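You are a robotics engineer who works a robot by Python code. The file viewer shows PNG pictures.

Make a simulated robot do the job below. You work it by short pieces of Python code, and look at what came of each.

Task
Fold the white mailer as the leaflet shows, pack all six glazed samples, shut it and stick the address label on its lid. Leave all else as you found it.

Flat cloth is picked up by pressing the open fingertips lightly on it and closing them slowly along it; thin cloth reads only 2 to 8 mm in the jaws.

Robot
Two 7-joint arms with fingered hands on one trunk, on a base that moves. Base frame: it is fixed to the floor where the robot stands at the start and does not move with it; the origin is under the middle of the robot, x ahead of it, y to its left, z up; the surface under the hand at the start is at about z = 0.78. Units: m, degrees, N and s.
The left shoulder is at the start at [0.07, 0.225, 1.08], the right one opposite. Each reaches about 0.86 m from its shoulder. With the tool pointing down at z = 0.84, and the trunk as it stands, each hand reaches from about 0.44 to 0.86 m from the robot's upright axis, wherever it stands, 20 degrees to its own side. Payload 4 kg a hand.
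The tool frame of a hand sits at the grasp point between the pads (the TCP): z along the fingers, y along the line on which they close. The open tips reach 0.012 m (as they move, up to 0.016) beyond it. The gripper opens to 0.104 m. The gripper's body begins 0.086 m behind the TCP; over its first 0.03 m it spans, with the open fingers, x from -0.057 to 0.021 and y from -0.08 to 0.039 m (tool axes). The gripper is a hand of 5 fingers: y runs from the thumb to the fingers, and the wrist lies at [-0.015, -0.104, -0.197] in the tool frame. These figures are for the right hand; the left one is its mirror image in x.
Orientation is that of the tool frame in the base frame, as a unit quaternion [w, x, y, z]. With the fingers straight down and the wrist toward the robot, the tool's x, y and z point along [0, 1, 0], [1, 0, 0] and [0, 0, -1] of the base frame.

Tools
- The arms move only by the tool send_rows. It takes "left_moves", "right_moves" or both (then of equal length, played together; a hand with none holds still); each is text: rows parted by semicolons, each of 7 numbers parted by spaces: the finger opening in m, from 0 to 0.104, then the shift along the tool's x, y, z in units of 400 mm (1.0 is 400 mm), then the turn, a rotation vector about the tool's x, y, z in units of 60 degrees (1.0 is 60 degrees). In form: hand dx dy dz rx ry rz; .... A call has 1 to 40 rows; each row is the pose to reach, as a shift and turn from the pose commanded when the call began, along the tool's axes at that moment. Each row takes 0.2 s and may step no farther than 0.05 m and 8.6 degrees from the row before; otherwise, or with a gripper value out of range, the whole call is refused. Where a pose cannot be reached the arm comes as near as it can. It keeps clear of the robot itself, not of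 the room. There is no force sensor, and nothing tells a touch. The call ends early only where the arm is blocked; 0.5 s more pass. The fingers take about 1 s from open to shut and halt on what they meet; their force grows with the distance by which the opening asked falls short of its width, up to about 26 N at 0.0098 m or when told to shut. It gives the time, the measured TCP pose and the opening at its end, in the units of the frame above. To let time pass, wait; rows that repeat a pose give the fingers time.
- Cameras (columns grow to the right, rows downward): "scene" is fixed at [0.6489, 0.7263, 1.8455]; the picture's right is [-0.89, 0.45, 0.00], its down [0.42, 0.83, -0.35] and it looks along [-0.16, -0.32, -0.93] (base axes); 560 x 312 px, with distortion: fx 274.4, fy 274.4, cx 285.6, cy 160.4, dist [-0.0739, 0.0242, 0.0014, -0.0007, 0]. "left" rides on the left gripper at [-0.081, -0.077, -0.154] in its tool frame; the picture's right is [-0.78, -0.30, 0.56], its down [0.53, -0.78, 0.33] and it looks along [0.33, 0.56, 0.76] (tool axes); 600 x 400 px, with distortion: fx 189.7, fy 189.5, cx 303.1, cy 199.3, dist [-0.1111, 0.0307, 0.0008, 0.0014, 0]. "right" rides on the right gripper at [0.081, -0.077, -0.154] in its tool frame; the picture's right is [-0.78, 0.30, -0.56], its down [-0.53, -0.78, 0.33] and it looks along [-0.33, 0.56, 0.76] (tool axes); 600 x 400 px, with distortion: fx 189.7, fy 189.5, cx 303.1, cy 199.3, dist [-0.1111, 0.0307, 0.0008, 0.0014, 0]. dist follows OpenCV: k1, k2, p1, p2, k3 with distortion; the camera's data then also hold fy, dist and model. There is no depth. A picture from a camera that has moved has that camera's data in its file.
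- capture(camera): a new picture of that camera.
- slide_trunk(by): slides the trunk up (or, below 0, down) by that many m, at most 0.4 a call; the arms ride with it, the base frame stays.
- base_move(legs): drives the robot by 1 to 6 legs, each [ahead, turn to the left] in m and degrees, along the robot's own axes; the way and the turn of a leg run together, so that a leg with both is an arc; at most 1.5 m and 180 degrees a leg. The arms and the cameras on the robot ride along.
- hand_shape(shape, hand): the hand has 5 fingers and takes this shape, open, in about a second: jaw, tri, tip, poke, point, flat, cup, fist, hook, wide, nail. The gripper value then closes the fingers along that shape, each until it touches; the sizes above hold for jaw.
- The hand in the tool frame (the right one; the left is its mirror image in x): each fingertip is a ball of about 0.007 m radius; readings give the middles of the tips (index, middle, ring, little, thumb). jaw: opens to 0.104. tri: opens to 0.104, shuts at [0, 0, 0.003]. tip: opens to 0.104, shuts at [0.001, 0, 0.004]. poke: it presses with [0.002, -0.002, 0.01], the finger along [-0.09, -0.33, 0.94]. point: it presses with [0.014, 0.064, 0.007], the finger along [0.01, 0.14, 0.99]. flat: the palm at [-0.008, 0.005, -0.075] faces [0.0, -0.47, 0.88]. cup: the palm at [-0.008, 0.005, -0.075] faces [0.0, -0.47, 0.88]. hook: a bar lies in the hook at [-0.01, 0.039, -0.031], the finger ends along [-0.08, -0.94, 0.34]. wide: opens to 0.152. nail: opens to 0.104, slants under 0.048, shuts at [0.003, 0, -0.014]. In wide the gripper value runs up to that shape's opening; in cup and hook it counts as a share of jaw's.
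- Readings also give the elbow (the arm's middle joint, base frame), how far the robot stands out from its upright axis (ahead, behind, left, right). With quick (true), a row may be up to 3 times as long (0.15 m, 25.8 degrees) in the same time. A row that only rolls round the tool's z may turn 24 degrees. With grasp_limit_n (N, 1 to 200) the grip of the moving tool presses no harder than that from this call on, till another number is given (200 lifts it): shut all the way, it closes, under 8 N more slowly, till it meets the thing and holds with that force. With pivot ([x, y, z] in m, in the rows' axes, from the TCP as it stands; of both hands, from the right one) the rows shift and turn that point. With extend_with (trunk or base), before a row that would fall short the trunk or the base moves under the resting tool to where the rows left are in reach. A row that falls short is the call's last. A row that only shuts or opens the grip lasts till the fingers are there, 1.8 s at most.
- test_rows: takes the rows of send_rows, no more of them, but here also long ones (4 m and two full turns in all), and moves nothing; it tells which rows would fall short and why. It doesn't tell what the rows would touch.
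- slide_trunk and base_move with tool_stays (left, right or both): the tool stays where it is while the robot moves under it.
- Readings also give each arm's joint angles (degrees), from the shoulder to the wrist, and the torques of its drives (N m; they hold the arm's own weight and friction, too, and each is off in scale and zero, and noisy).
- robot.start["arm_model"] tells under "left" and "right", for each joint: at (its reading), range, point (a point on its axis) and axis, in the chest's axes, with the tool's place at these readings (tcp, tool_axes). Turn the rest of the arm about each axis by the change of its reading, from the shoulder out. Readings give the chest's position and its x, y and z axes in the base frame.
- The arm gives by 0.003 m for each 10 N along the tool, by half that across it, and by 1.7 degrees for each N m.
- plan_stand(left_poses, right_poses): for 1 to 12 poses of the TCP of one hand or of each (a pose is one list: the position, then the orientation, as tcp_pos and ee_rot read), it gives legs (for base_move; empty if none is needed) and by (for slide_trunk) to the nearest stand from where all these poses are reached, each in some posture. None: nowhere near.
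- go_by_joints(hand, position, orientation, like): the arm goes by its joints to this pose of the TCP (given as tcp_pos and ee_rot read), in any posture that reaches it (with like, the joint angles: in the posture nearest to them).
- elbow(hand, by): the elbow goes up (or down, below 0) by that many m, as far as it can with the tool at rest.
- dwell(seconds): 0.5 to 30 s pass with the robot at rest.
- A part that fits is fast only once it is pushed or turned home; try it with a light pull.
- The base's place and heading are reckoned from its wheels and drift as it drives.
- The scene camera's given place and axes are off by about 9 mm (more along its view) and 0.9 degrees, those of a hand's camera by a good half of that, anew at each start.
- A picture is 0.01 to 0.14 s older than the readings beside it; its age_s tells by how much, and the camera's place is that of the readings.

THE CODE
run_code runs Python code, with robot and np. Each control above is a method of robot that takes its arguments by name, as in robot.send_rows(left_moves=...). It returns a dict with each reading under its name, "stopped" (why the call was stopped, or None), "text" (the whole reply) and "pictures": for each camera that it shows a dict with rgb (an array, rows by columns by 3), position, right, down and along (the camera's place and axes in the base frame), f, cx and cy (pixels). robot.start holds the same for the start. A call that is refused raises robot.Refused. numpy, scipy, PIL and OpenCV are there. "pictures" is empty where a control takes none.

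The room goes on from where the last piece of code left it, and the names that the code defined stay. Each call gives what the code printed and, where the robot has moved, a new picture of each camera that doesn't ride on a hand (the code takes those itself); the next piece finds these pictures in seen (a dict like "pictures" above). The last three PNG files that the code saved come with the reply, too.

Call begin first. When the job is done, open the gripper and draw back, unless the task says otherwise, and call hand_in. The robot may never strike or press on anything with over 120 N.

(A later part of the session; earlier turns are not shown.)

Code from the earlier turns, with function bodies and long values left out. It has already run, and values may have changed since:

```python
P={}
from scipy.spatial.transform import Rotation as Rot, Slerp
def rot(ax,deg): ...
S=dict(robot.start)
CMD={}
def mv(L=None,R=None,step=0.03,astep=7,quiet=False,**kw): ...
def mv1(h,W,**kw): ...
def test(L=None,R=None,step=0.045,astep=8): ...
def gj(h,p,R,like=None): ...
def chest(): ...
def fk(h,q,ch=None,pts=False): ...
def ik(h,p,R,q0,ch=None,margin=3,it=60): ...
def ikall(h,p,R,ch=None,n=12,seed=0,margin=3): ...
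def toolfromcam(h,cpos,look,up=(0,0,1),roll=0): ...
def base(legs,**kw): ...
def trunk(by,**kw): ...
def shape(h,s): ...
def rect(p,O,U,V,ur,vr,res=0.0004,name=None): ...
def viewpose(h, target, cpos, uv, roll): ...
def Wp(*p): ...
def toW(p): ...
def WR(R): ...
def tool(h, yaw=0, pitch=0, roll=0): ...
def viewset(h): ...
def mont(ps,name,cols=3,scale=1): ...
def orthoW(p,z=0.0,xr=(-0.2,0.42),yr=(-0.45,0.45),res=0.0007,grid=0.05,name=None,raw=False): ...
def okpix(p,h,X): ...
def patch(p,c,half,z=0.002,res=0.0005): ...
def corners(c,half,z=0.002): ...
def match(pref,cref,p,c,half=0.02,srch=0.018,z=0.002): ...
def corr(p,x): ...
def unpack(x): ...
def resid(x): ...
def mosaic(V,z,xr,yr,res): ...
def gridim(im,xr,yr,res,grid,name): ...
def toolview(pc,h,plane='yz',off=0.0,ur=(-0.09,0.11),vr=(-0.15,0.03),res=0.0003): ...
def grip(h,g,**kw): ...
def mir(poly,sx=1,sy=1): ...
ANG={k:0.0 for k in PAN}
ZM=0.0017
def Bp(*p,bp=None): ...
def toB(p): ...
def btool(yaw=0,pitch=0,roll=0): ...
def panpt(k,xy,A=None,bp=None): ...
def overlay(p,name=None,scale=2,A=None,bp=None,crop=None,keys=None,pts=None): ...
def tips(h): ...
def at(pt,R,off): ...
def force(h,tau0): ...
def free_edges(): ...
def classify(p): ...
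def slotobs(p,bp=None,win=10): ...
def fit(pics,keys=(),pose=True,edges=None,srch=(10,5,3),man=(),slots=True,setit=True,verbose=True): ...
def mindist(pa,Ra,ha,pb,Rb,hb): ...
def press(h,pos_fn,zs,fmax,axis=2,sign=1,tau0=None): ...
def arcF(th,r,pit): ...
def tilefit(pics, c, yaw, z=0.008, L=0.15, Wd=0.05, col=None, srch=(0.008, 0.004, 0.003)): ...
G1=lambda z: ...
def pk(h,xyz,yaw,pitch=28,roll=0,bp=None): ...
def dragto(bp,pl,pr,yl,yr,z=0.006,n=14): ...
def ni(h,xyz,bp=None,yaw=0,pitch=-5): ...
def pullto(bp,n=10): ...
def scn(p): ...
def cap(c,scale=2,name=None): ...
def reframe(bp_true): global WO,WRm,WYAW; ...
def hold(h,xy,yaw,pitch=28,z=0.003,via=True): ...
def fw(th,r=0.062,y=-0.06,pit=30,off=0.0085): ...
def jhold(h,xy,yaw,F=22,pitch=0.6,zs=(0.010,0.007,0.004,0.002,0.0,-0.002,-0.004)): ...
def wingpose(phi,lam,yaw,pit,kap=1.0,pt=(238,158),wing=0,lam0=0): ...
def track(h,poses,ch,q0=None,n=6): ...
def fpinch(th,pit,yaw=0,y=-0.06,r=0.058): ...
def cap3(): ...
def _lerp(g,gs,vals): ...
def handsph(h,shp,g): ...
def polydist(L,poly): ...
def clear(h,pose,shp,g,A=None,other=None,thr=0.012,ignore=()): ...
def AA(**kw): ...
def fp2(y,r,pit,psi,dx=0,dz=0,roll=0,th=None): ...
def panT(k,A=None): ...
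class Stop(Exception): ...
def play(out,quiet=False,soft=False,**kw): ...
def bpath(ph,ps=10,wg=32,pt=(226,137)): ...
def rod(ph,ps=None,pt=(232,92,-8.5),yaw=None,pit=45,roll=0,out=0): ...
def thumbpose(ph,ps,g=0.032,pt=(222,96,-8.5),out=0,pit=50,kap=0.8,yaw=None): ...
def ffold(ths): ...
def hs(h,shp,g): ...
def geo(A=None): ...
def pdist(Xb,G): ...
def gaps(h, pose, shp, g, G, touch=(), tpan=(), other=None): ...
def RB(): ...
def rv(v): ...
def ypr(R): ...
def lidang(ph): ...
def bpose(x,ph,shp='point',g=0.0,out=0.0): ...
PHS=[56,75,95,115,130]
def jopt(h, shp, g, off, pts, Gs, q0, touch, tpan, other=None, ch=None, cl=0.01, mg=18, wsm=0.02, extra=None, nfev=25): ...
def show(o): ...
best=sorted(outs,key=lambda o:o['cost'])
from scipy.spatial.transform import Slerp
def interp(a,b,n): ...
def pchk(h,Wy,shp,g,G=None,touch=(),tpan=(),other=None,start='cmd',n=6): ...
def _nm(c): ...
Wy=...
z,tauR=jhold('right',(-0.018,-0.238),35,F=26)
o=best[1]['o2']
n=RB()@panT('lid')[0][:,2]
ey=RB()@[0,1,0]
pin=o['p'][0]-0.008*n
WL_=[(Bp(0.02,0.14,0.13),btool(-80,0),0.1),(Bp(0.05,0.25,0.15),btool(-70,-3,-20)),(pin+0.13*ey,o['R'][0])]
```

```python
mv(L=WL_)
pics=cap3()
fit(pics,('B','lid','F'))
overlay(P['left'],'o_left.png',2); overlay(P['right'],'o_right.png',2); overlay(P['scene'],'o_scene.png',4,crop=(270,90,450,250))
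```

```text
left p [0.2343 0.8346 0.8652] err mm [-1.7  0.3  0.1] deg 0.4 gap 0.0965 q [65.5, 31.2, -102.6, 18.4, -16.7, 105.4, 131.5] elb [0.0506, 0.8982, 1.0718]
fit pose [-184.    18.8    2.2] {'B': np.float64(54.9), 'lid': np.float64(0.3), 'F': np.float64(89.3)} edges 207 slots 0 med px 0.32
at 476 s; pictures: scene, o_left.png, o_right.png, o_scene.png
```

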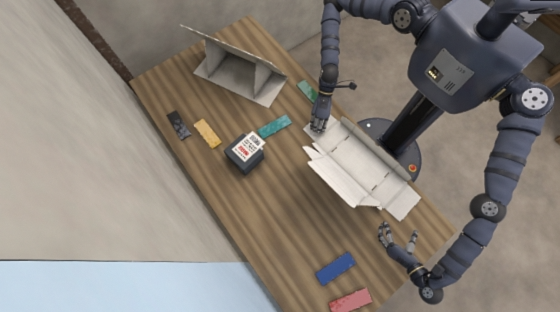

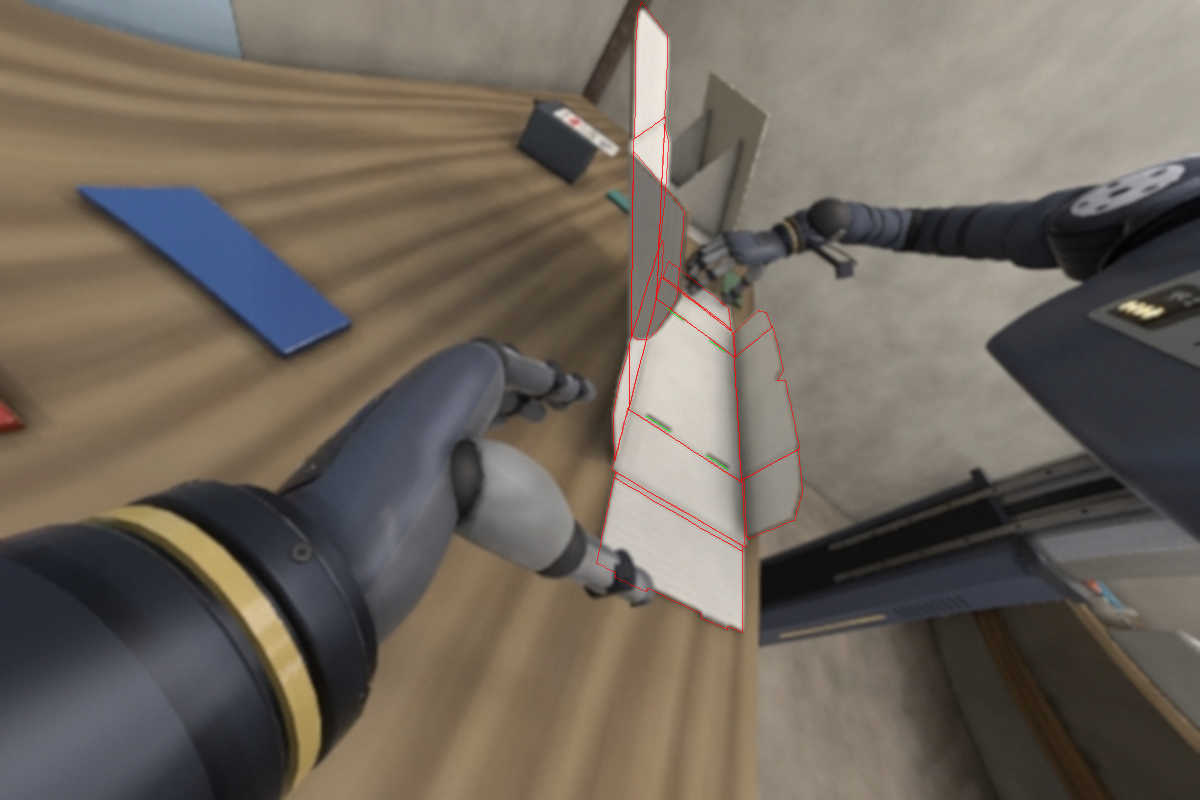

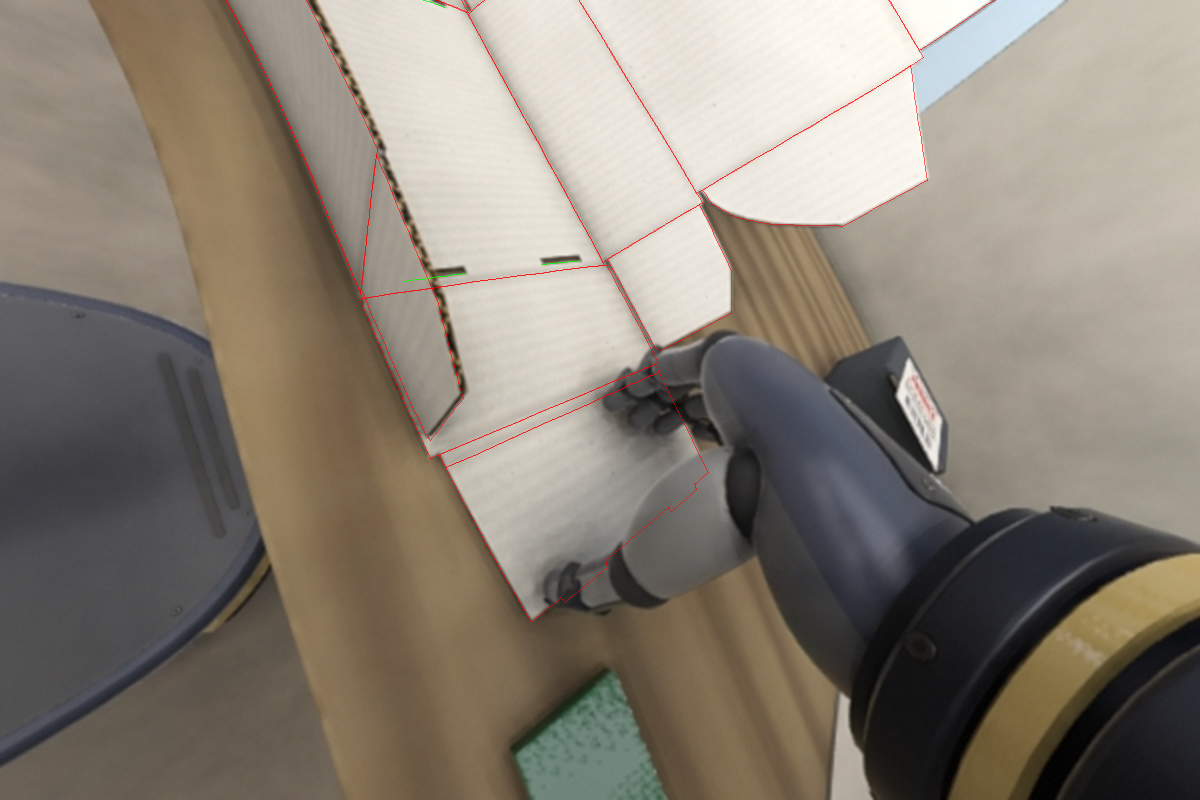

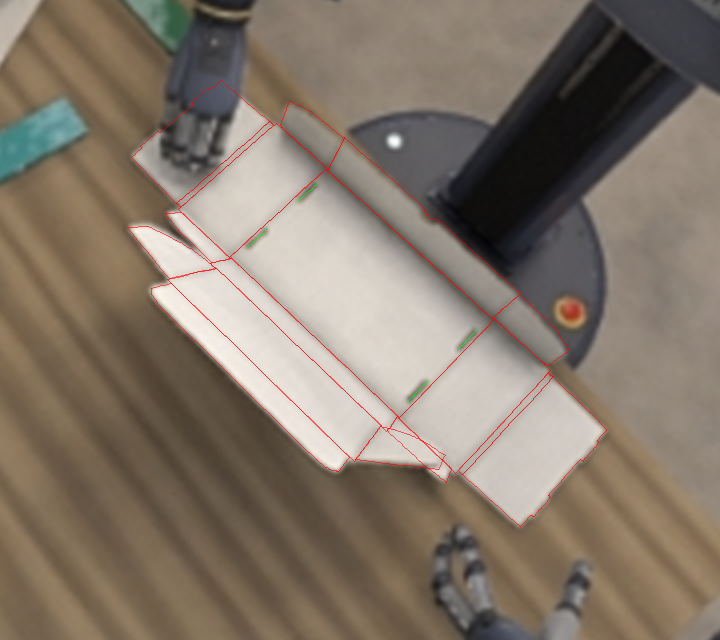

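```python
oB=best[1]['o2']; slB=Slerp(PHS,Rot.from_matrix(oB['R'])); offJ={'left':np.array([-0.007,0.057,0.004]),'right':np.array([0.007,0.057,0.004])}
def lidang(ph): return np.interp(ph,[55,65,95,130],[0,2,6,12])
def bp2(ph,out=0,back=0,ps=None):
    R=slB(np.clip(ph,56,130)).as_matrix(); A=AA(B=ph,lid=lidang(ph) if ps is None else ps)
    return (at(panpt('lid',[(np.interp(ph,[55,130],[194,184]),92+out,-8.5-back)],A)[0],R,offJ['left']),R)
Wy=[bp2(55,60,9),bp2(55,0,9)]
pchk('left',Wy,'jaw',0.1); r=test(L=Wy+[bp2(p) for p in range(55,131,5)])
mv(L=Wy,step=0.015)
tauL=np.array(S['left_joint torques'])
for a in (75,95):
    mv(L=[bp2(p) for p in np.arange(a-20,a+1,4)],step=0.012,quiet=True)
    print(a,force('left',tauL).round(1),force('right',tauR).round(1),tips('left').round(0).tolist())
ANG.update(B=95,lid=6); pics=cap3(); fit(pics,('B','lid'))
overlay(P['left'],'o_left.png',2); overlay(P['right'],'o_right.png',2)
```

```text
gaps ['itip 30', 'itip 9']
20 rows: every row is in reach
left fingertips at the last pose, as now bent (base frame): [[0.17, 0.635, 0.864], [0.185, 0.629, 0.858], [0.202, 0.628, 0.854], [0.224, 0.628, 0.865], [0.181, 0.744, 0.856]]
left p [0.2755 0.712  0.8664] err mm [-0.7 -0.6 -1.8] deg 0.6 gap 0.0965 q [67.9, 30.2, -101.1, 40.8, -17.3, 84.3, 141.4] elb [0.0602, 0.8908, 1.089]
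75 [ 1.1  0.8 -0.2] [-5.3 -3.8 27.4] [[115.0, 90.0, 110.0], [121.0, 95.0, 95.0], [132.0, 99.0, 83.0], [154.0, 110.0, 79.0], [74.0, 200.0, 106.0]]
95 [2.8 1.2 1.7] [-4.7 -3.8 27.4] [[71.0, 99.0, 113.0], [83.0, 95.0, 101.0], [97.0, 96.0, 91.0], [121.0, 102.0, 91.0], [57.0, 207.0, 104.0]]
fit pose [-184.9   18.1    2.3] {'B': np.float64(96.5), 'lid': np.float64(-2.8)} edges 138 slots 1 med px 0.41
at 483 s; pictures: scene, o_left.png, o_right.png
```

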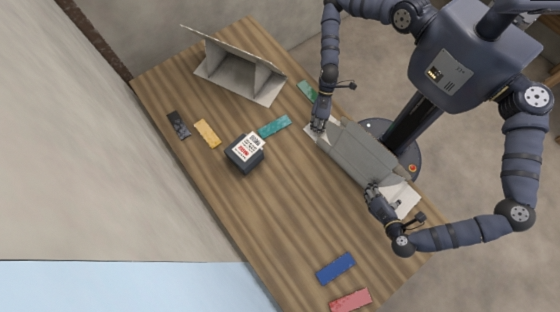

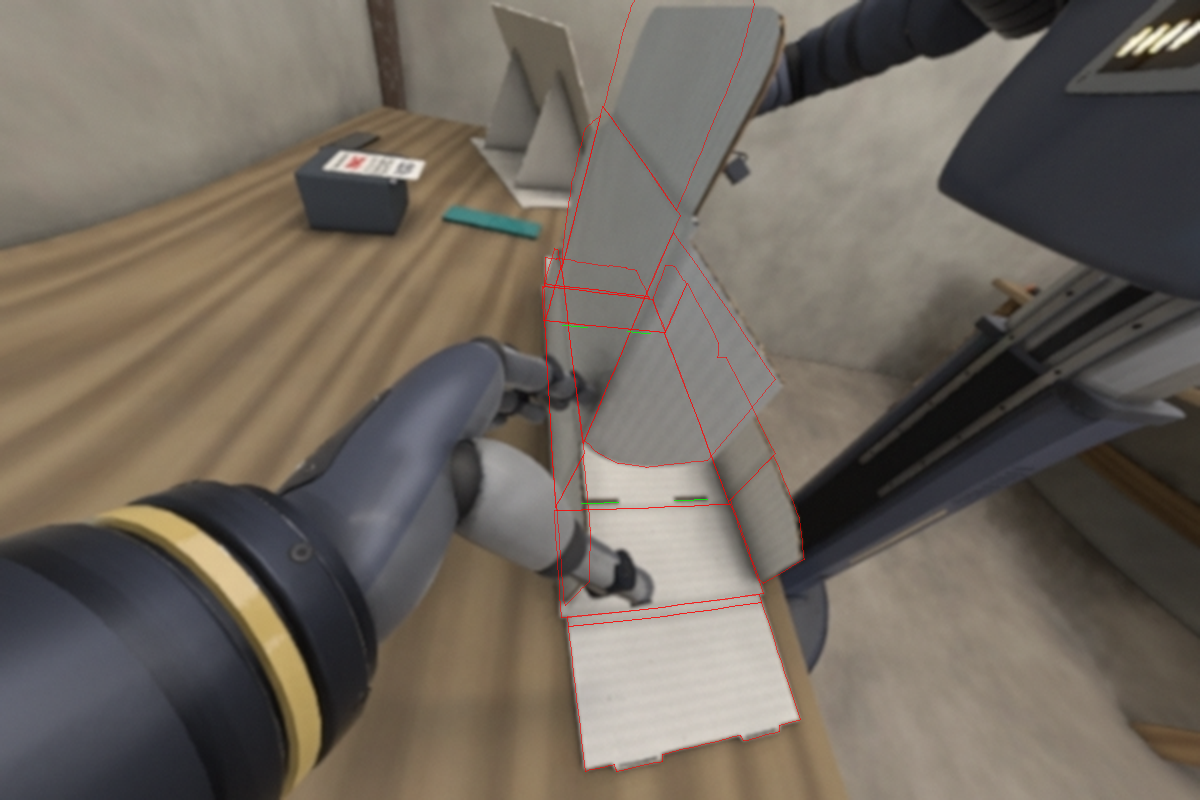

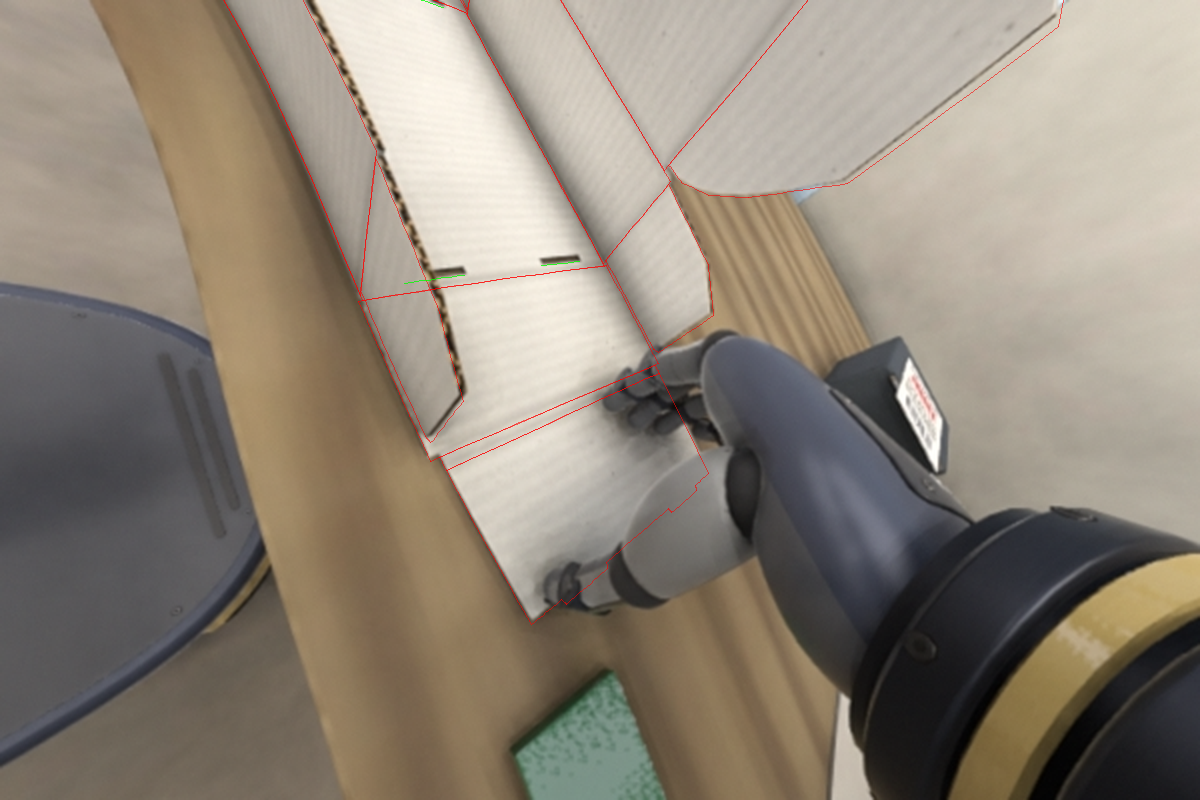

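```python
def lidang(ph): return np.interp(ph,[55,65,95,130],[0,2,4,7])
for a0,a in ((95,110),(110,122)):
    mv(L=[bp2(p) for p in np.linspace(a0,a,5)[1:]],step=0.012,quiet=True)
    print(a,force('left',tauL).round(1),force('right',tauR).round(1),tips('left').round(0).tolist())
ANG.update(B=121,lid=7); pics=cap3(); fit(pics,('B','lid'),srch=(14,8,4,3))
overlay(P['left'],'o_left.png',2); overlay(P['right'],'o_right.png',2)
```

```text
110 [3.5 2.1 2.5] [-4.2 -3.4 26.7] [[44.0, 102.0, 105.0], [59.0, 92.0, 96.0], [74.0, 91.0, 88.0], [98.0, 93.0, 91.0], [52.0, 207.0, 95.0]]
122 [3.  2.2 3.5] [-4.2 -3.3 26.5] [[26.0, 103.0, 94.0], [38.0, 91.0, 87.0], [54.0, 87.0, 81.0], [77.0, 85.0, 89.0], [51.0, 206.0, 84.0]]
fit pose [-184.9   18.1    2.4] {'B': np.float64(123.4), 'lid': np.float64(2.5)} edges 160 slots 0 med px 0.23
at 485 s; pictures: scene, o_left.png, o_right.png
```

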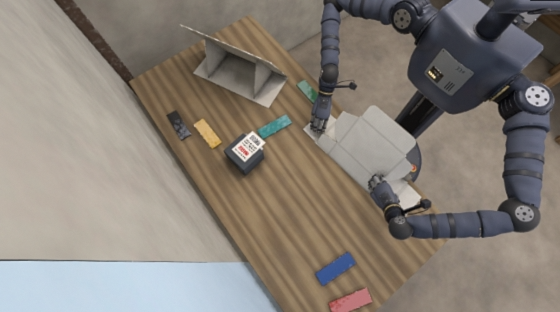

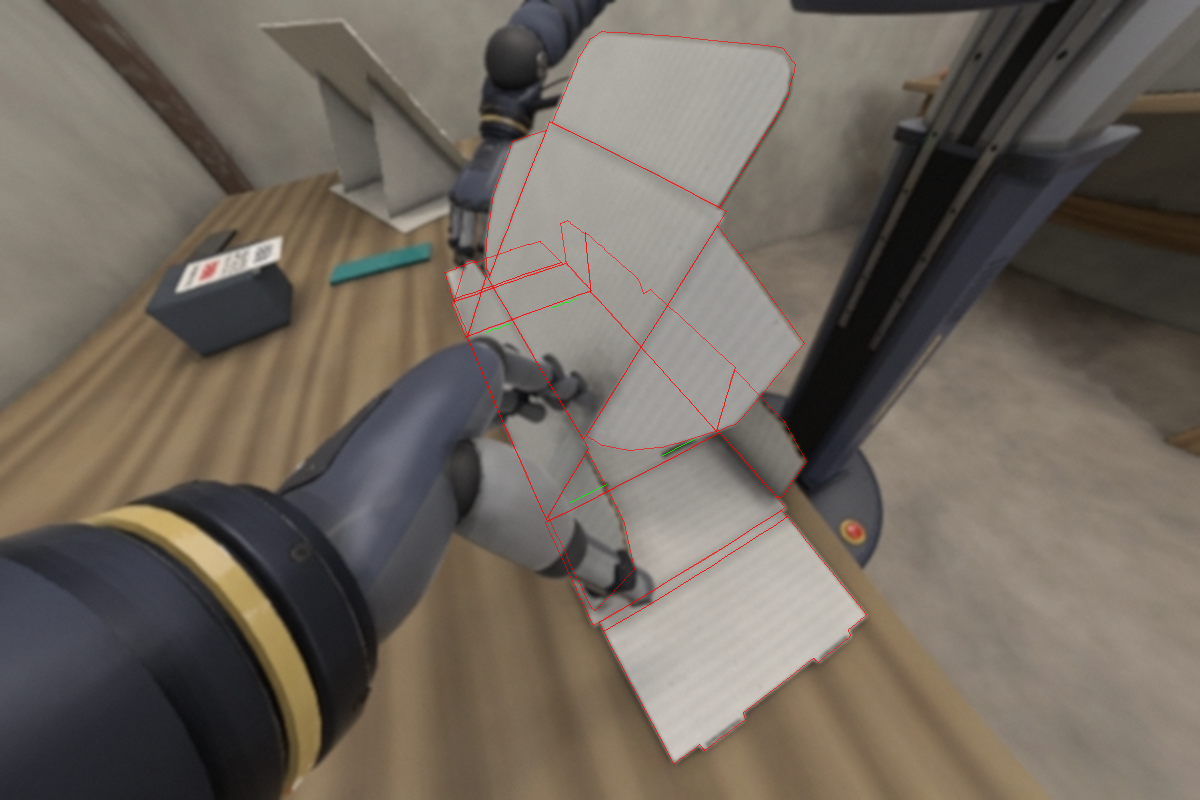

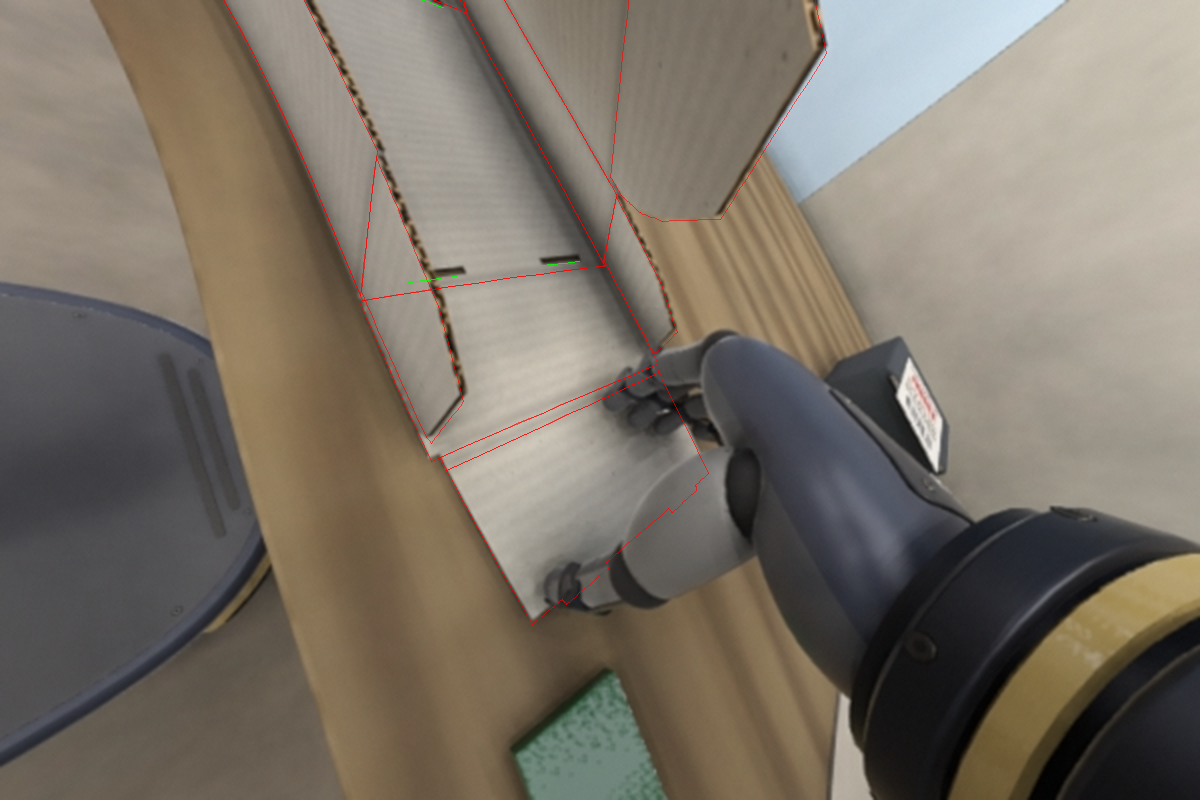

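```python
mv(L=[bp2(p) for p in np.arange(119,73,-3)],step=0.012,quiet=True)
ANG.update(B=83,lid=0); pics=cap3(); fit(pics,('B','lid'),srch=(20,10,5,3))
overlay(P['left'],'o_left.png',2); overlay(P['right'],'o_right.png',2)
```

```text
fit pose [-185.6   19.8    2.6] {'B': np.float64(80.2), 'lid': np.float64(0.4)} edges 119 slots 3 med px 0.33
at 489 s; pictures: scene, o_left.png, o_right.png
```

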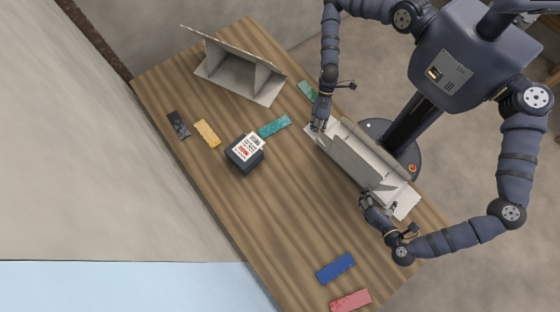

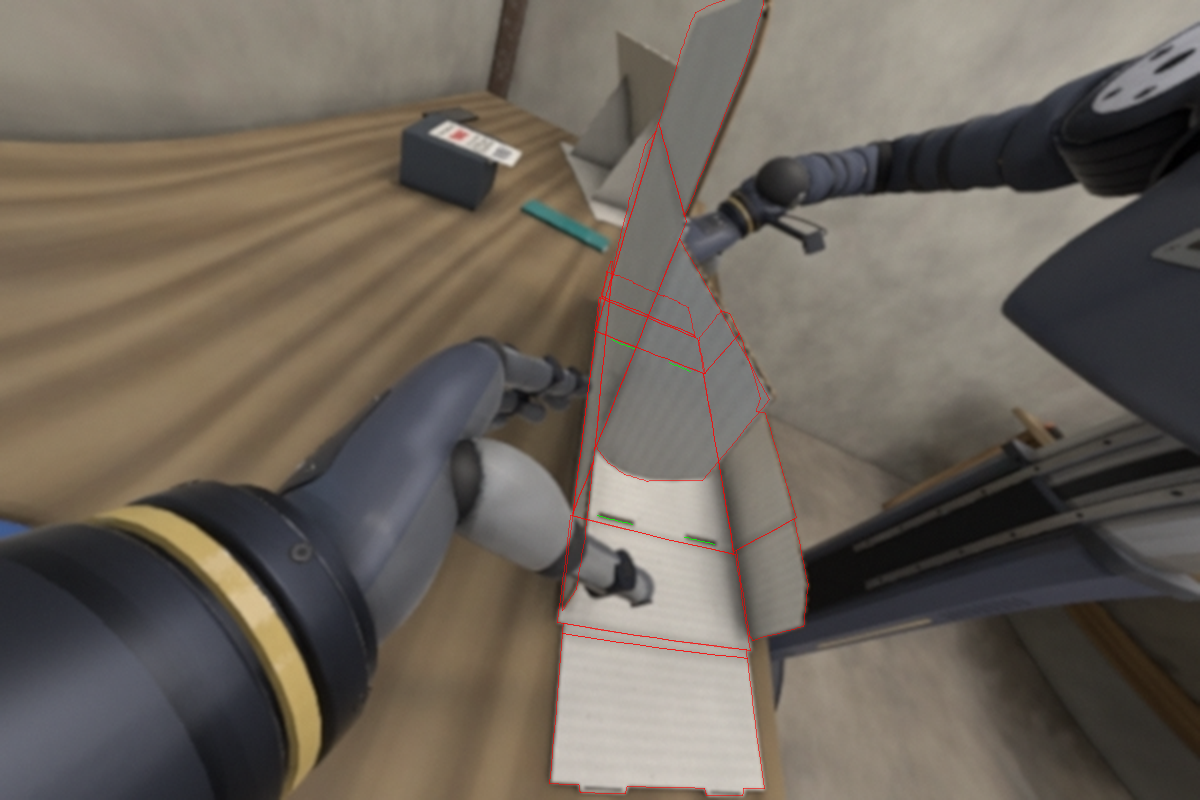

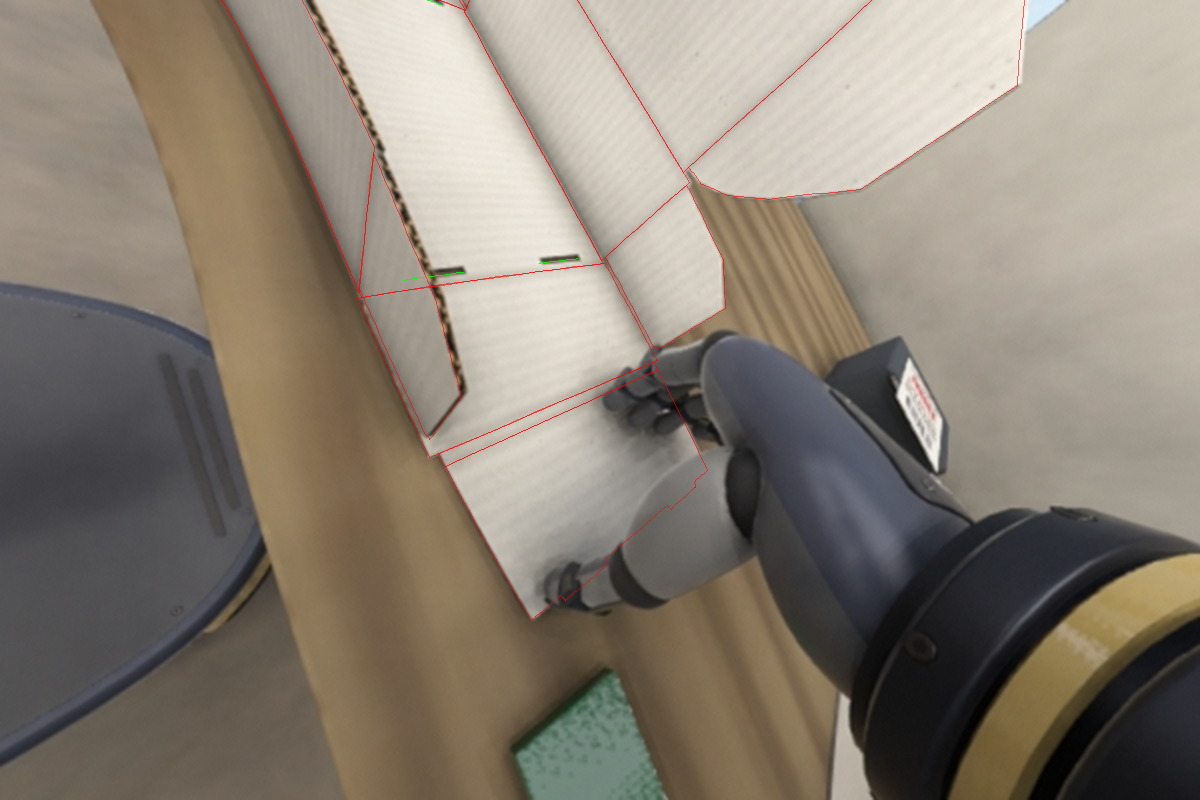

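```python
mv(L=[bp2(p) for p in np.linspace(80,127.5,13)],step=0.012,quiet=True)
print(force('left',tauL).round(1),force('right',tauR).round(1))
ANG.update(B=128.5,lid=3); pics=cap3(); fit(pics,('B','lid'),srch=(14,8,4,3))
mv(L=[bp2(p) for p in np.arange(125,78,-3)],step=0.012,quiet=True)
ANG.update(B=86,lid=0); pics=cap3(); fit(pics,('B','lid'),srch=(20,10,5,3))
overlay(P['left'],'o_left.png',2); overlay(P['right'],'o_right.png',2)
```

```text
[2.1 2.8 4.4] [-5.1 -3.6 28.2]
fit pose [-185.3   18.6    2.5] {'B': np.float64(128.2), 'lid': np.float64(3.5)} edges 168 slots 0 med px 0.29
fit pose [-185.5   19.9    2.5] {'B': np.float64(75.4), 'lid': np.float64(20.3)} edges 133 slots 2 med px 0.39
at 496 s; pictures: scene, o_left.png, o_right.png
```

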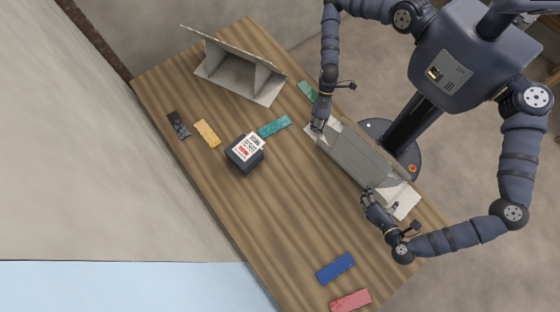

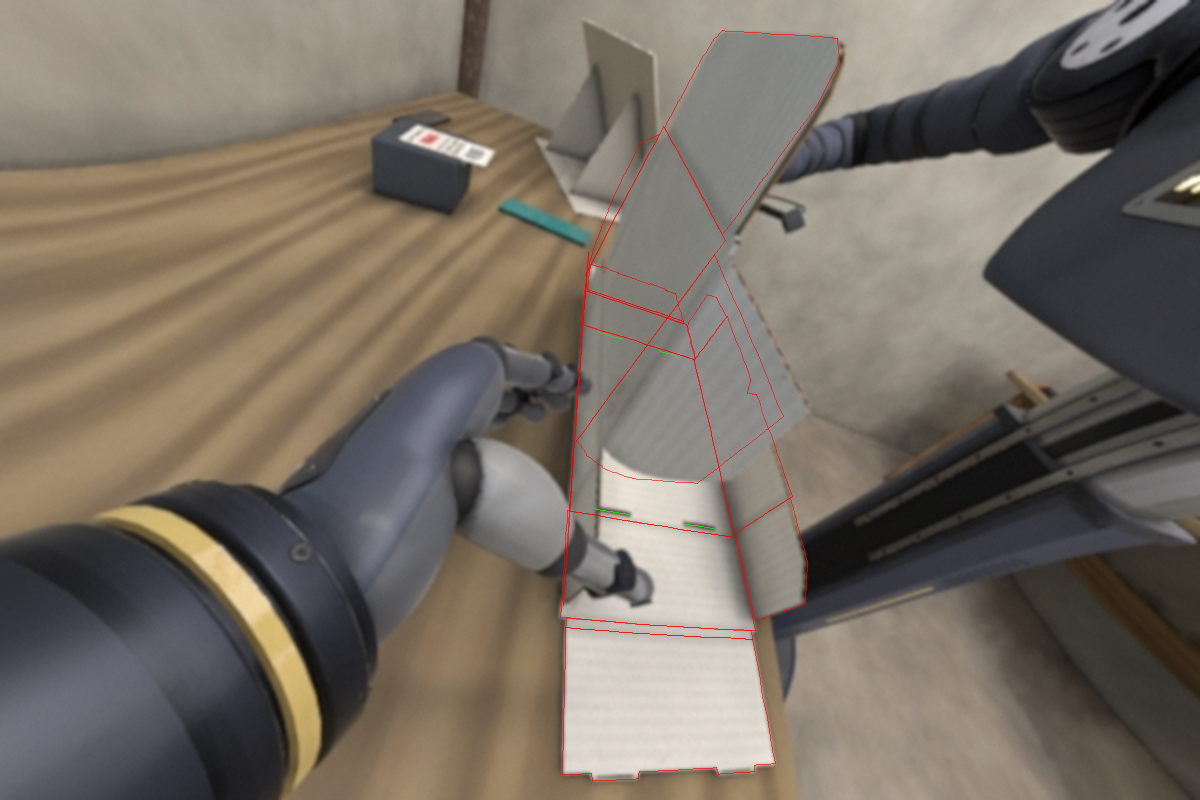

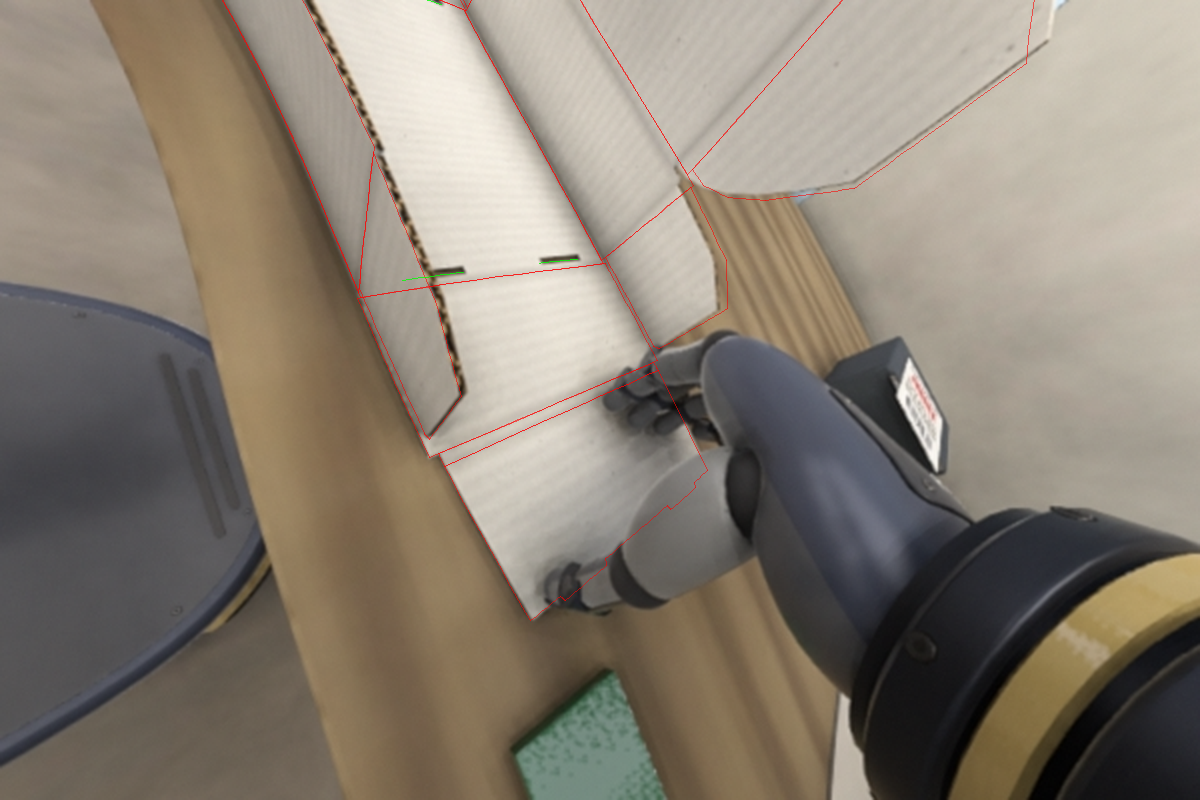

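```python
ANG.update(B=89,lid=0.3); fit(pics,('B',),srch=(6,4,3)); fit(pics,('B','lid','F'),srch=(3,3))
overlay(P['left'],'o_left.png',2); overlay(P['right'],'o_right.png',2)
```

```text
fit pose [-185.4   19.8    2.5] {'B': np.float64(90.1)} edges 128 slots 0 med px 0.32
fit pose [-185.5   19.8    2.5] {'B': np.float64(90.2), 'lid': np.float64(-2.8), 'F': np.float64(89.4)} edges 128 slots 0 med px 0.32
at 496 s; pictures: o_left.png, o_right.png
```

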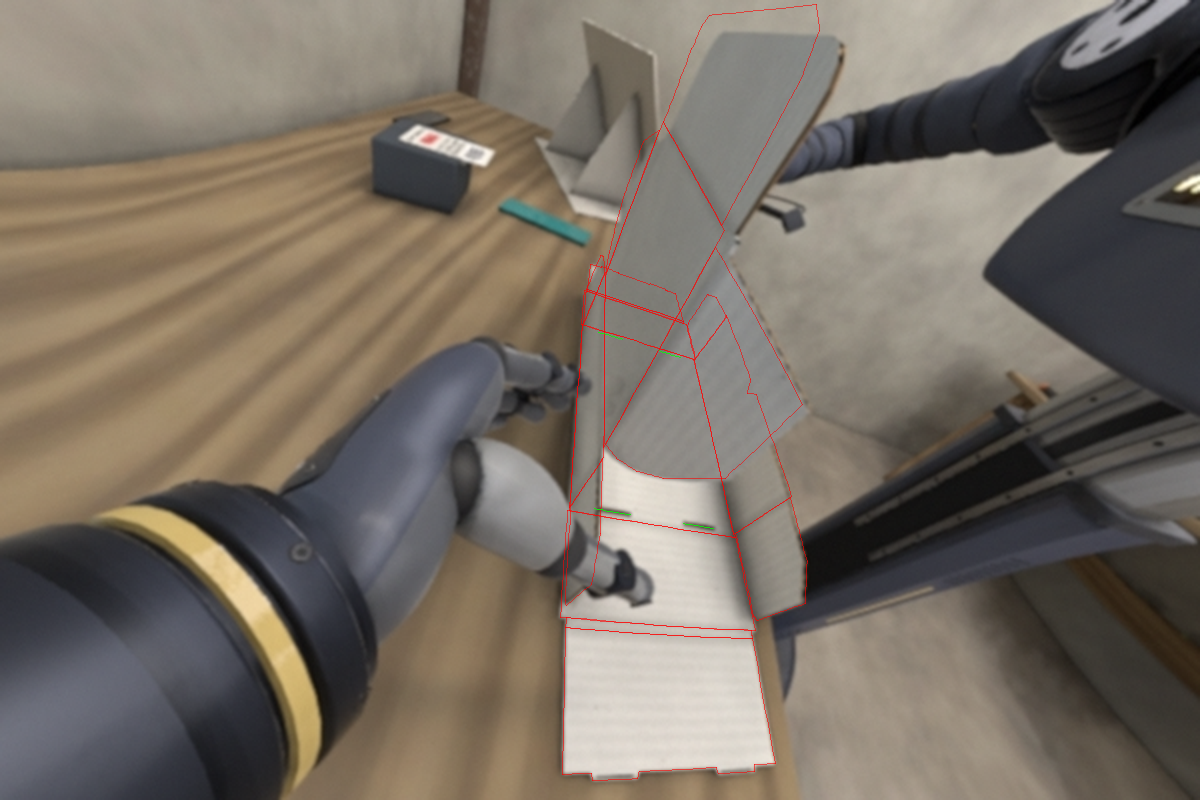

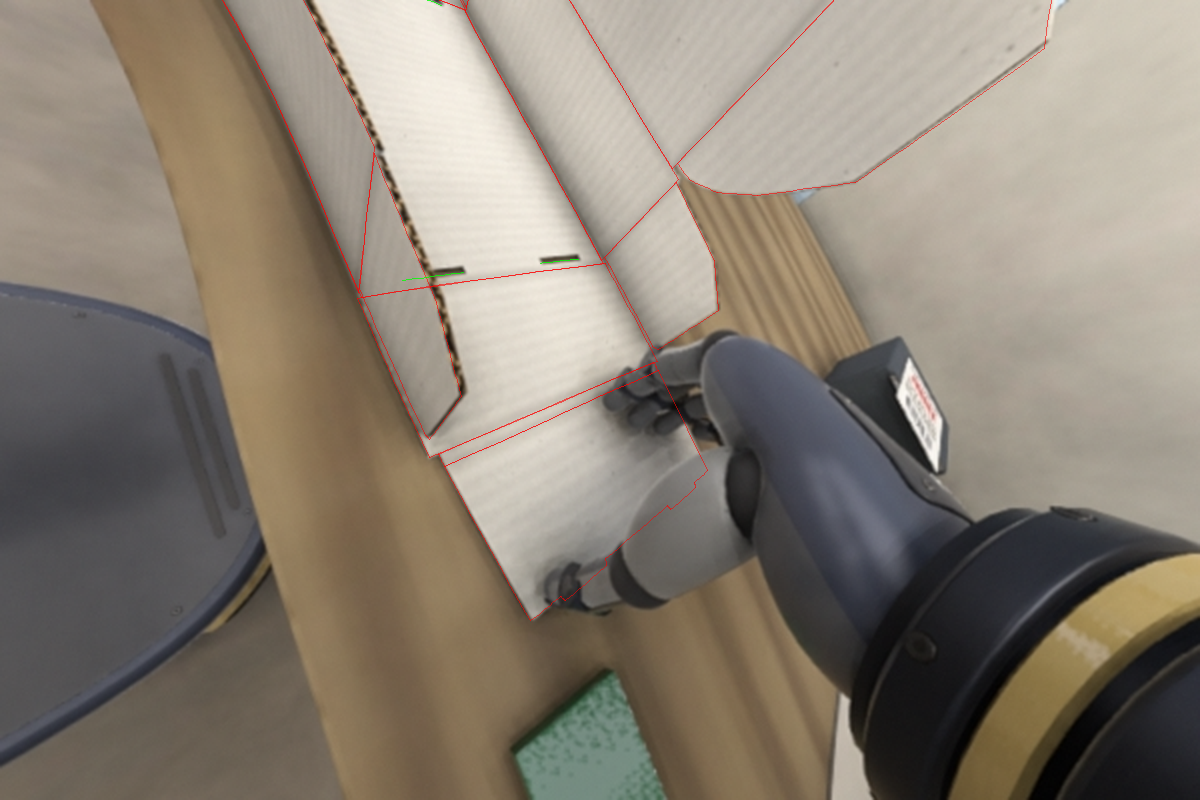

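```python
ANG.update(B=89.7,lid=2)
def topan(k,Xw,A=None):
    R,t=panT(k,A); return ((toB(Xw)-[0,0,ZM]-t)@R)*1000
gW=0.07; offI=np.array([-0.007,0.007+gW/2,0.004]); offT=np.array([0,-0.007-gW/2,0.0025])
WS=[40,20,-6]; As=[AA(B=89,lid=0,WL=w) for w in WS]; Gs=[geo(A) for A in As]
ch=chest(); outs=[]
for xl,yl in [(285,95),(270,95),(250,95)]:
  pts=[panpt('lid',[(xl,yl,-8.5)],A)[0] for A in As]
  def ex(p,R,i):
    t=topan('WL',p+R@offT,As[i]); return [t[2]-8.5,max(0,145-t[1]),max(0,t[1]-165),max(0,215-t[0]),max(0,t[0]-268)]
  for pit,tw in [(45,30),(20,30),(60,40),(45,-30)]:
    R=btool(-90,pit)@rot([0,0,1],tw); q,e=ik('left',at(pts[0],R,offI),R,S['left_joint angles'],ch,10)
    o=jopt('left','jaw',gW,offI,pts,Gs,q,('itip','i2','ttip','t2'),('lid','WL'),ch=ch,cl=0.008,extra=ex,nfev=20); o['xl']=xl; outs.append(o)
for o in sorted(outs,key=lambda o:o['cost'])[:4]:
    print(o['xl']); show(o); print([topan('WL',p+R@offT,A).round(0).tolist() for p,R,A in zip(o['p'],o['R'],As)])
```

```text
285
cost 5.1 gap [6, 6, 5] ['t2', 't2', 't2']
     [ 47.  35. -75.  57.   4.  94. 121.] ypr [-145.   99.  -50.]
     [ 56.  35. -83.  54.   1.  97. 121.] ypr [-139.   84.  -53.]
     [ 70.  33. -94.  52.  -9.  99. 121.] ypr [-123.   52.  -54.]
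[[225.0, 152.0, 9.0], [229.0, 155.0, 8.0], [241.0, 165.0, 8.0]]
285
cost 7.0 gap [6, 6, 4] ['t2', 't2', 't2']
     [ 54.  48. -87.  75.   9.  74. 108.] ypr [-117.   78.  -52.]
     [ 60.  42. -89.  65.   1.  85. 117.] ypr [-123.   70.  -54.]
     [ 71.  35. -94.  56. -11.  95. 121.] ypr [-118.   47.  -53.]
[[228.0, 155.0, 9.0], [232.0, 158.0, 8.0], [243.0, 166.0, 8.0]]
270
cost 7.7 gap [6, 6, 3] ['t2', 't2', 't2']
     [ 57.  48. -92.  74.   9.  75. 118.] ypr [-122.   80.  -63.]
     [ 61.  43. -91.  65.  -1.  84. 121.] ypr [-119.   65.  -59.]
     [ 67.  35. -89.  54. -14.  96. 120.] ypr [-118.   48.  -52.]
[[225.0, 164.0, 9.0], [224.0, 163.0, 8.0], [226.0, 166.0, 9.0]]
270
cost 12.4 gap [6, 5, 3] ['t2', 't2', 't1']
     [ 52.  36. -89.  56.  13.  94. 118.] ypr [-147.  101.  -54.]
     [ 64.  48. -93.  73.  -2.  75. 115.] ypr [-106.   56.  -52.]
     [ 74.  64. -95. 102. -22.  41. 101.] ypr [-81.  33. -14.]
[[215.0, 156.0, 9.0], [222.0, 162.0, 8.0], [225.0, 165.0, 10.0]]
at 496 s; pictures: none, as the robot has not moved
```

```python
WS=[62,40,20,2]; As=[AA(B=89,lid=0,WL=w) for w in WS]; Gs=[geo(A) for A in As]
pts=[panpt('lid',[(284,94,-8.5-(4 if i==0 else 0))],A)[0] for i,A in enumerate(As)]
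def ex(p,R,i):
    t=topan('WL',p+R@offT,As[i]); return [t[2]-8.5,max(0,140-t[1]),max(0,t[1]-165),max(0,215-t[0]),max(0,t[0]-268)]
q0=sorted(outs,key=lambda o:o['cost'])[0]['Q']
oW=jopt('left','jaw',gW,offI,pts,Gs,[q0[0],q0[0],q0[1],q0[2]],('itip','i2','ttip','t2'),('lid','WL'),ch=ch,cl=0.010,extra=ex,nfev=30); show(oW)
print([topan('WL',p+R@offT,A).round(0).tolist() for p,R,A in zip(oW['p'],oW['R'],As)])
G=geo(); p0,R0=oW['p'][0],oW['R'][0]
for d in ([0,1,0],[0,0.9,0.4],[0,0.7,0.7],[-0.3,0.7,0.6],[0,0.3,0.95]):
    print(d,[(round(x.min()*1000),hs('left','jaw',gW)[0][x.argmin()]) for x in [gaps('left',(p0+RB()@np.array(d)*s,R0),'jaw',gW,G) for s in np.arange(0,0.13,0.02)]])
print(toB(p0),toB(CMD['left'][0]),ypr(CMD['left'][1]))
```

```text
cost 16.6 gap [6, 6, 6, 6] ['t2', 't2', 't2', 't2']
     [ 45.  34. -80.  57.  16.  94. 104.] ypr [-136.  102.  -39.]
     [ 52.  34. -85.  55.  12.  96. 108.] ypr [-137.   93.  -43.]
     [ 59.  35. -91.  54.   7.  97. 115.] ypr [-137.   83.  -50.]
     [ 70.  34. -99.  52.  -3.  98. 124.] ypr [-127.   58.  -60.]
[[215.0, 140.0, 9.0], [217.0, 143.0, 9.0], [225.0, 151.0, 8.0], [242.0, 165.0, 8.0]]
[0, 1, 0] [(-9, 't2'), (-8, 't2'), (-3, 'ttip'), (9, 'ttip'), (11, 'wrist'), (11, 'wrist'), (11, 'wrist')]
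[0, 0.9, 0.4] [(-9, 't2'), (-7, 't2'), (-5, 'ttip'), (5, 'ttip'), (19, 'ttip'), (36, 'ttip'), (54, 'ttip')]
[0, 0.7, 0.7] [(-9, 't2'), (-7, 't2'), (-7, 'ttip'), (-1, 'ttip'), (7, 'ttip'), (22, 'ttip'), (40, 'ttip')]
[-0.3, 0.7, 0.6] [(-9, 't2'), (-7, 't2'), (-9, 't2'), (-6, 't2'), (7, 'ttip'), (21, 'ttip'), (39, 'ttip')]
[0, 0.3, 0.95] [(-9, 't2'), (-7, 't2'), (-8, 't2'), (-8, 't2'), (2, 't2'), (22, 'ttip'), (36, 'mtip')]
[0.0743 0.1057 0.1721] [0.0911 0.1469 0.1091] [-71.859    1.0507 -56.9281]
at 496 s; pictures: none, as the robot has not moved
```

```python
def spinch(g,yaw=0,tilt=8,xl=195,yl=97,back=0,A=None):
    A=A or AA(B=89,lid=0); R=btool(yaw,0,-90+tilt)
    return (at(panpt('lid',[(xl,yl,-8.3-back)],A)[0],R,[-0.007,0.007+g/2,0.004]),R,g)
def who(h,po,shp,g,G,k=4,**kw):
    d=gaps(h,po,shp,g,G,**kw); N_=hs(h,shp,g)[0]; o={}
    for i in np.argsort(d):
        o.setdefault(N_[i],round(d[i]*1000))
        if len(o)>=k: break
    return o
for xl,tilt in [(195,8),(195,0),(190,5),(200,0)]:
    print(xl,tilt)
    for g,yaw,w in [(0.1,-30,35),(0.1,0,35),(0.05,0,35),(0.03,0,20),(0.01,0,10),(0.01,-12,0),(0.01,-18,-4)]:
        po=spinch(g,yaw,tilt,xl); print('  ',g,yaw,w,who('left',po,'jaw',g,geo(AA(B=89,lid=0,WL=w)),k=6))
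r=test(L=[spinch(0.1,-30,8,back=8),spinch(0.1,0,5),spinch(0.01,0,5),spinch(0.01,-18,5)])
```

```text
195 8
   0.1 -30 35 {'itip': 0, 'mtip': 2, 'i2': 4, 'rtip': 5, 'm2': 5, 'r2': 9}
   0.1 0 35 {'ltip': -3, 'l2': -2, 'l1': -1, 'itip': 0, 'mtip': 1, 'rtip': 1}
   0.05 0 35 {'ltip': -3, 'l2': 0, 'itip': 0, 'mtip': 1, 'rtip': 1, 'i2': 3}
   0.03 0 20 {'ltip': -3, 'l2': 0, 'itip': 0, 'mtip': 1, 'rtip': 1, 'i2': 3}
   0.01 0 10 {'ltip': -3, 'itip': 0, 'l2': 0, 'mtip': 1, 'rtip': 1, 'i2': 4}
   0.01 -12 0 {'itip': 0, 'mtip': 1, 'ltip': 2, 'rtip': 3, 't0': 4, 'i2': 4}
   0.01 -18 -4 {'itip': 0, 't0': 1, 'mtip': 1, 'rtip': 4, 'i2': 4, 'ltip': 5}
195 0
   0.1 -30 35 {'itip': 0, 'mtip': 1, 'rtip': 3, 'i2': 4, 'm2': 4, 'r2': 6}
   0.1 0 35 {'l0': -5, 'l1': -4, 'ltip': -3, 'l2': -2, 'itip': 0, 'mtip': 1}
   0.05 0 35 {'l0': -3, 'palm': -3, 'ltip': -3, 'l2': 0, 'itip': 0, 'mtip': 1}
   0.03 0 20 {'ltip': -3, 'palm': -1, 'l2': 0, 'itip': 0, 'mtip': 1, 'rtip': 1}
   0.01 0 10 {'ltip': -3, 'itip': 0, 'l2': 0, 'mtip': 1, 'rtip': 1, 'palm': 2}
   0.01 -12 0 {'itip': 0, 'mtip': 1, 'ltip': 1, 'rtip': 2, 'i2': 4, 'm2': 4}
   0.01 -18 -4 {'itip': 0, 'mtip': 1, 'rtip': 2, 'ltip': 3, 't0': 4, 'i2': 4}
190 5
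   0.1 -30 35 {'itip': 0, 'mtip': 1, 'i2': 4, 'rtip': 4, 'm2': 5, 'r2': 8}
   0.1 0 35 {'l0': -4, 'l1': -4, 'ltip': -3, 'l2': -2, 'itip': 0, 'mtip': 1}
   0.05 0 35 {'ltip': -3, 'l0': -1, 'l2': 0, 'itip': 0, 'mtip': 1, 'rtip': 1}
   0.03 0 20 {'ltip': -3, 'l2': 0, 'itip': 0, 'mtip': 1, 'rtip': 1, 'palm': 3}
   0.01 0 10 {'ltip': -3, 'itip': 0, 'l2': 0, 'mtip': 1, 'rtip': 1, 'i2': 4}
   0.01 -12 0 {'itip': 0, 'mtip': 1, 'ltip': 2, 'rtip': 2, 'i2': 4, 'm2': 5}
   0.01 -18 -4 {'itip': 0, 'mtip': 1, 'rtip': 3, 't0': 4, 'ltip': 4, 'i2': 4}
200 0
   0.1 -30 35 {'itip': 0, 'mtip': 1, 'rtip': 3, 'i2': 4, 'm2': 4, 'r2': 6}
   0.1 0 35 {'l0': -3, 'l1': -3, 'ltip': -3, 'l2': -2, 'itip': 0, 'mtip': 1}
   0.05 0 35 {'ltip': -3, 'l0': -1, 'l2': 0, 'itip': 0, 'mtip': 1, 'rtip': 1}
   0.03 0 20 {'ltip': -3, 'l2': 0, 'itip': 0, 'mtip': 1, 'rtip': 1, 'palm': 3}
   0.01 0 10 {'ltip': -3, 'itip': 0, 'l2': 0, 'mtip': 1, 'rtip': 1, 'i2': 4}
   0.01 -12 0 {'itip': 0, 'mtip': 1, 'ltip': 1, 'rtip': 2, 'i2': 4, 'm2': 4}
   0.01 -18 -4 {'itip': 0, 'mtip': 1, 'rtip': 2, 't0': 2, 'ltip': 3, 'i2': 4}
14 rows: every row is in reach
left fingertips at the last pose, as now bent (base frame): [[0.286, 0.656, 0.899], [0.286, 0.656, 0.882], [0.287, 0.662, 0.865], [0.286, 0.682, 0.852], [0.172, 0.662, 0.893]]
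at 496 s; pictures: scene
```

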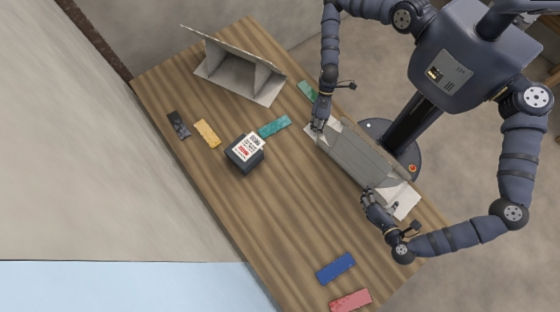

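```python
Wy=[spinch(0.1,-40,15,back=10),spinch(0.1,-14,8,back=3)]
pchk('left',Wy,'jaw',0.1)
mv(L=Wy,step=0.015,astep=6)
p=cap('left',0); overlay(p,'o1.png',1.5)
mv(L=[spinch(g,-14,8,back=0) for g in np.linspace(0.1,0.012,16)],step=0.01)
print(tips('left').round(0).tolist())
p=cap('left',0); overlay(p,'o2.png',1.5,A=AA(WL=0))
```

```text
gaps ['itip 13', 'itip 6']
left p [0.1876 0.6614 0.8924] err mm [-0.   1.5 -1.2] deg 0.4 gap 0.0956 q [36.4, 65.0, -80.6, 105.0, 22.0, 28.2, 113.0] elb [-0.142, 0.9949, 1.0751]
left p [0.2272 0.6597 0.8931] err mm [-1.5 -0.8 -0.6] deg 0.3 gap 0.0186 q [41.9, 60.1, -82.6, 98.8, 19.7, 28.3, 118.6] elb [-0.1141, 0.9855, 1.0668]
[[83.0, 100.0, 119.0], [86.0, 103.0, 102.0], [88.0, 105.0, 86.0], [92.0, 118.0, 72.0], [70.0, 107.0, 115.0]]
at 502 s; pictures: scene, o1.png, o2.png
```

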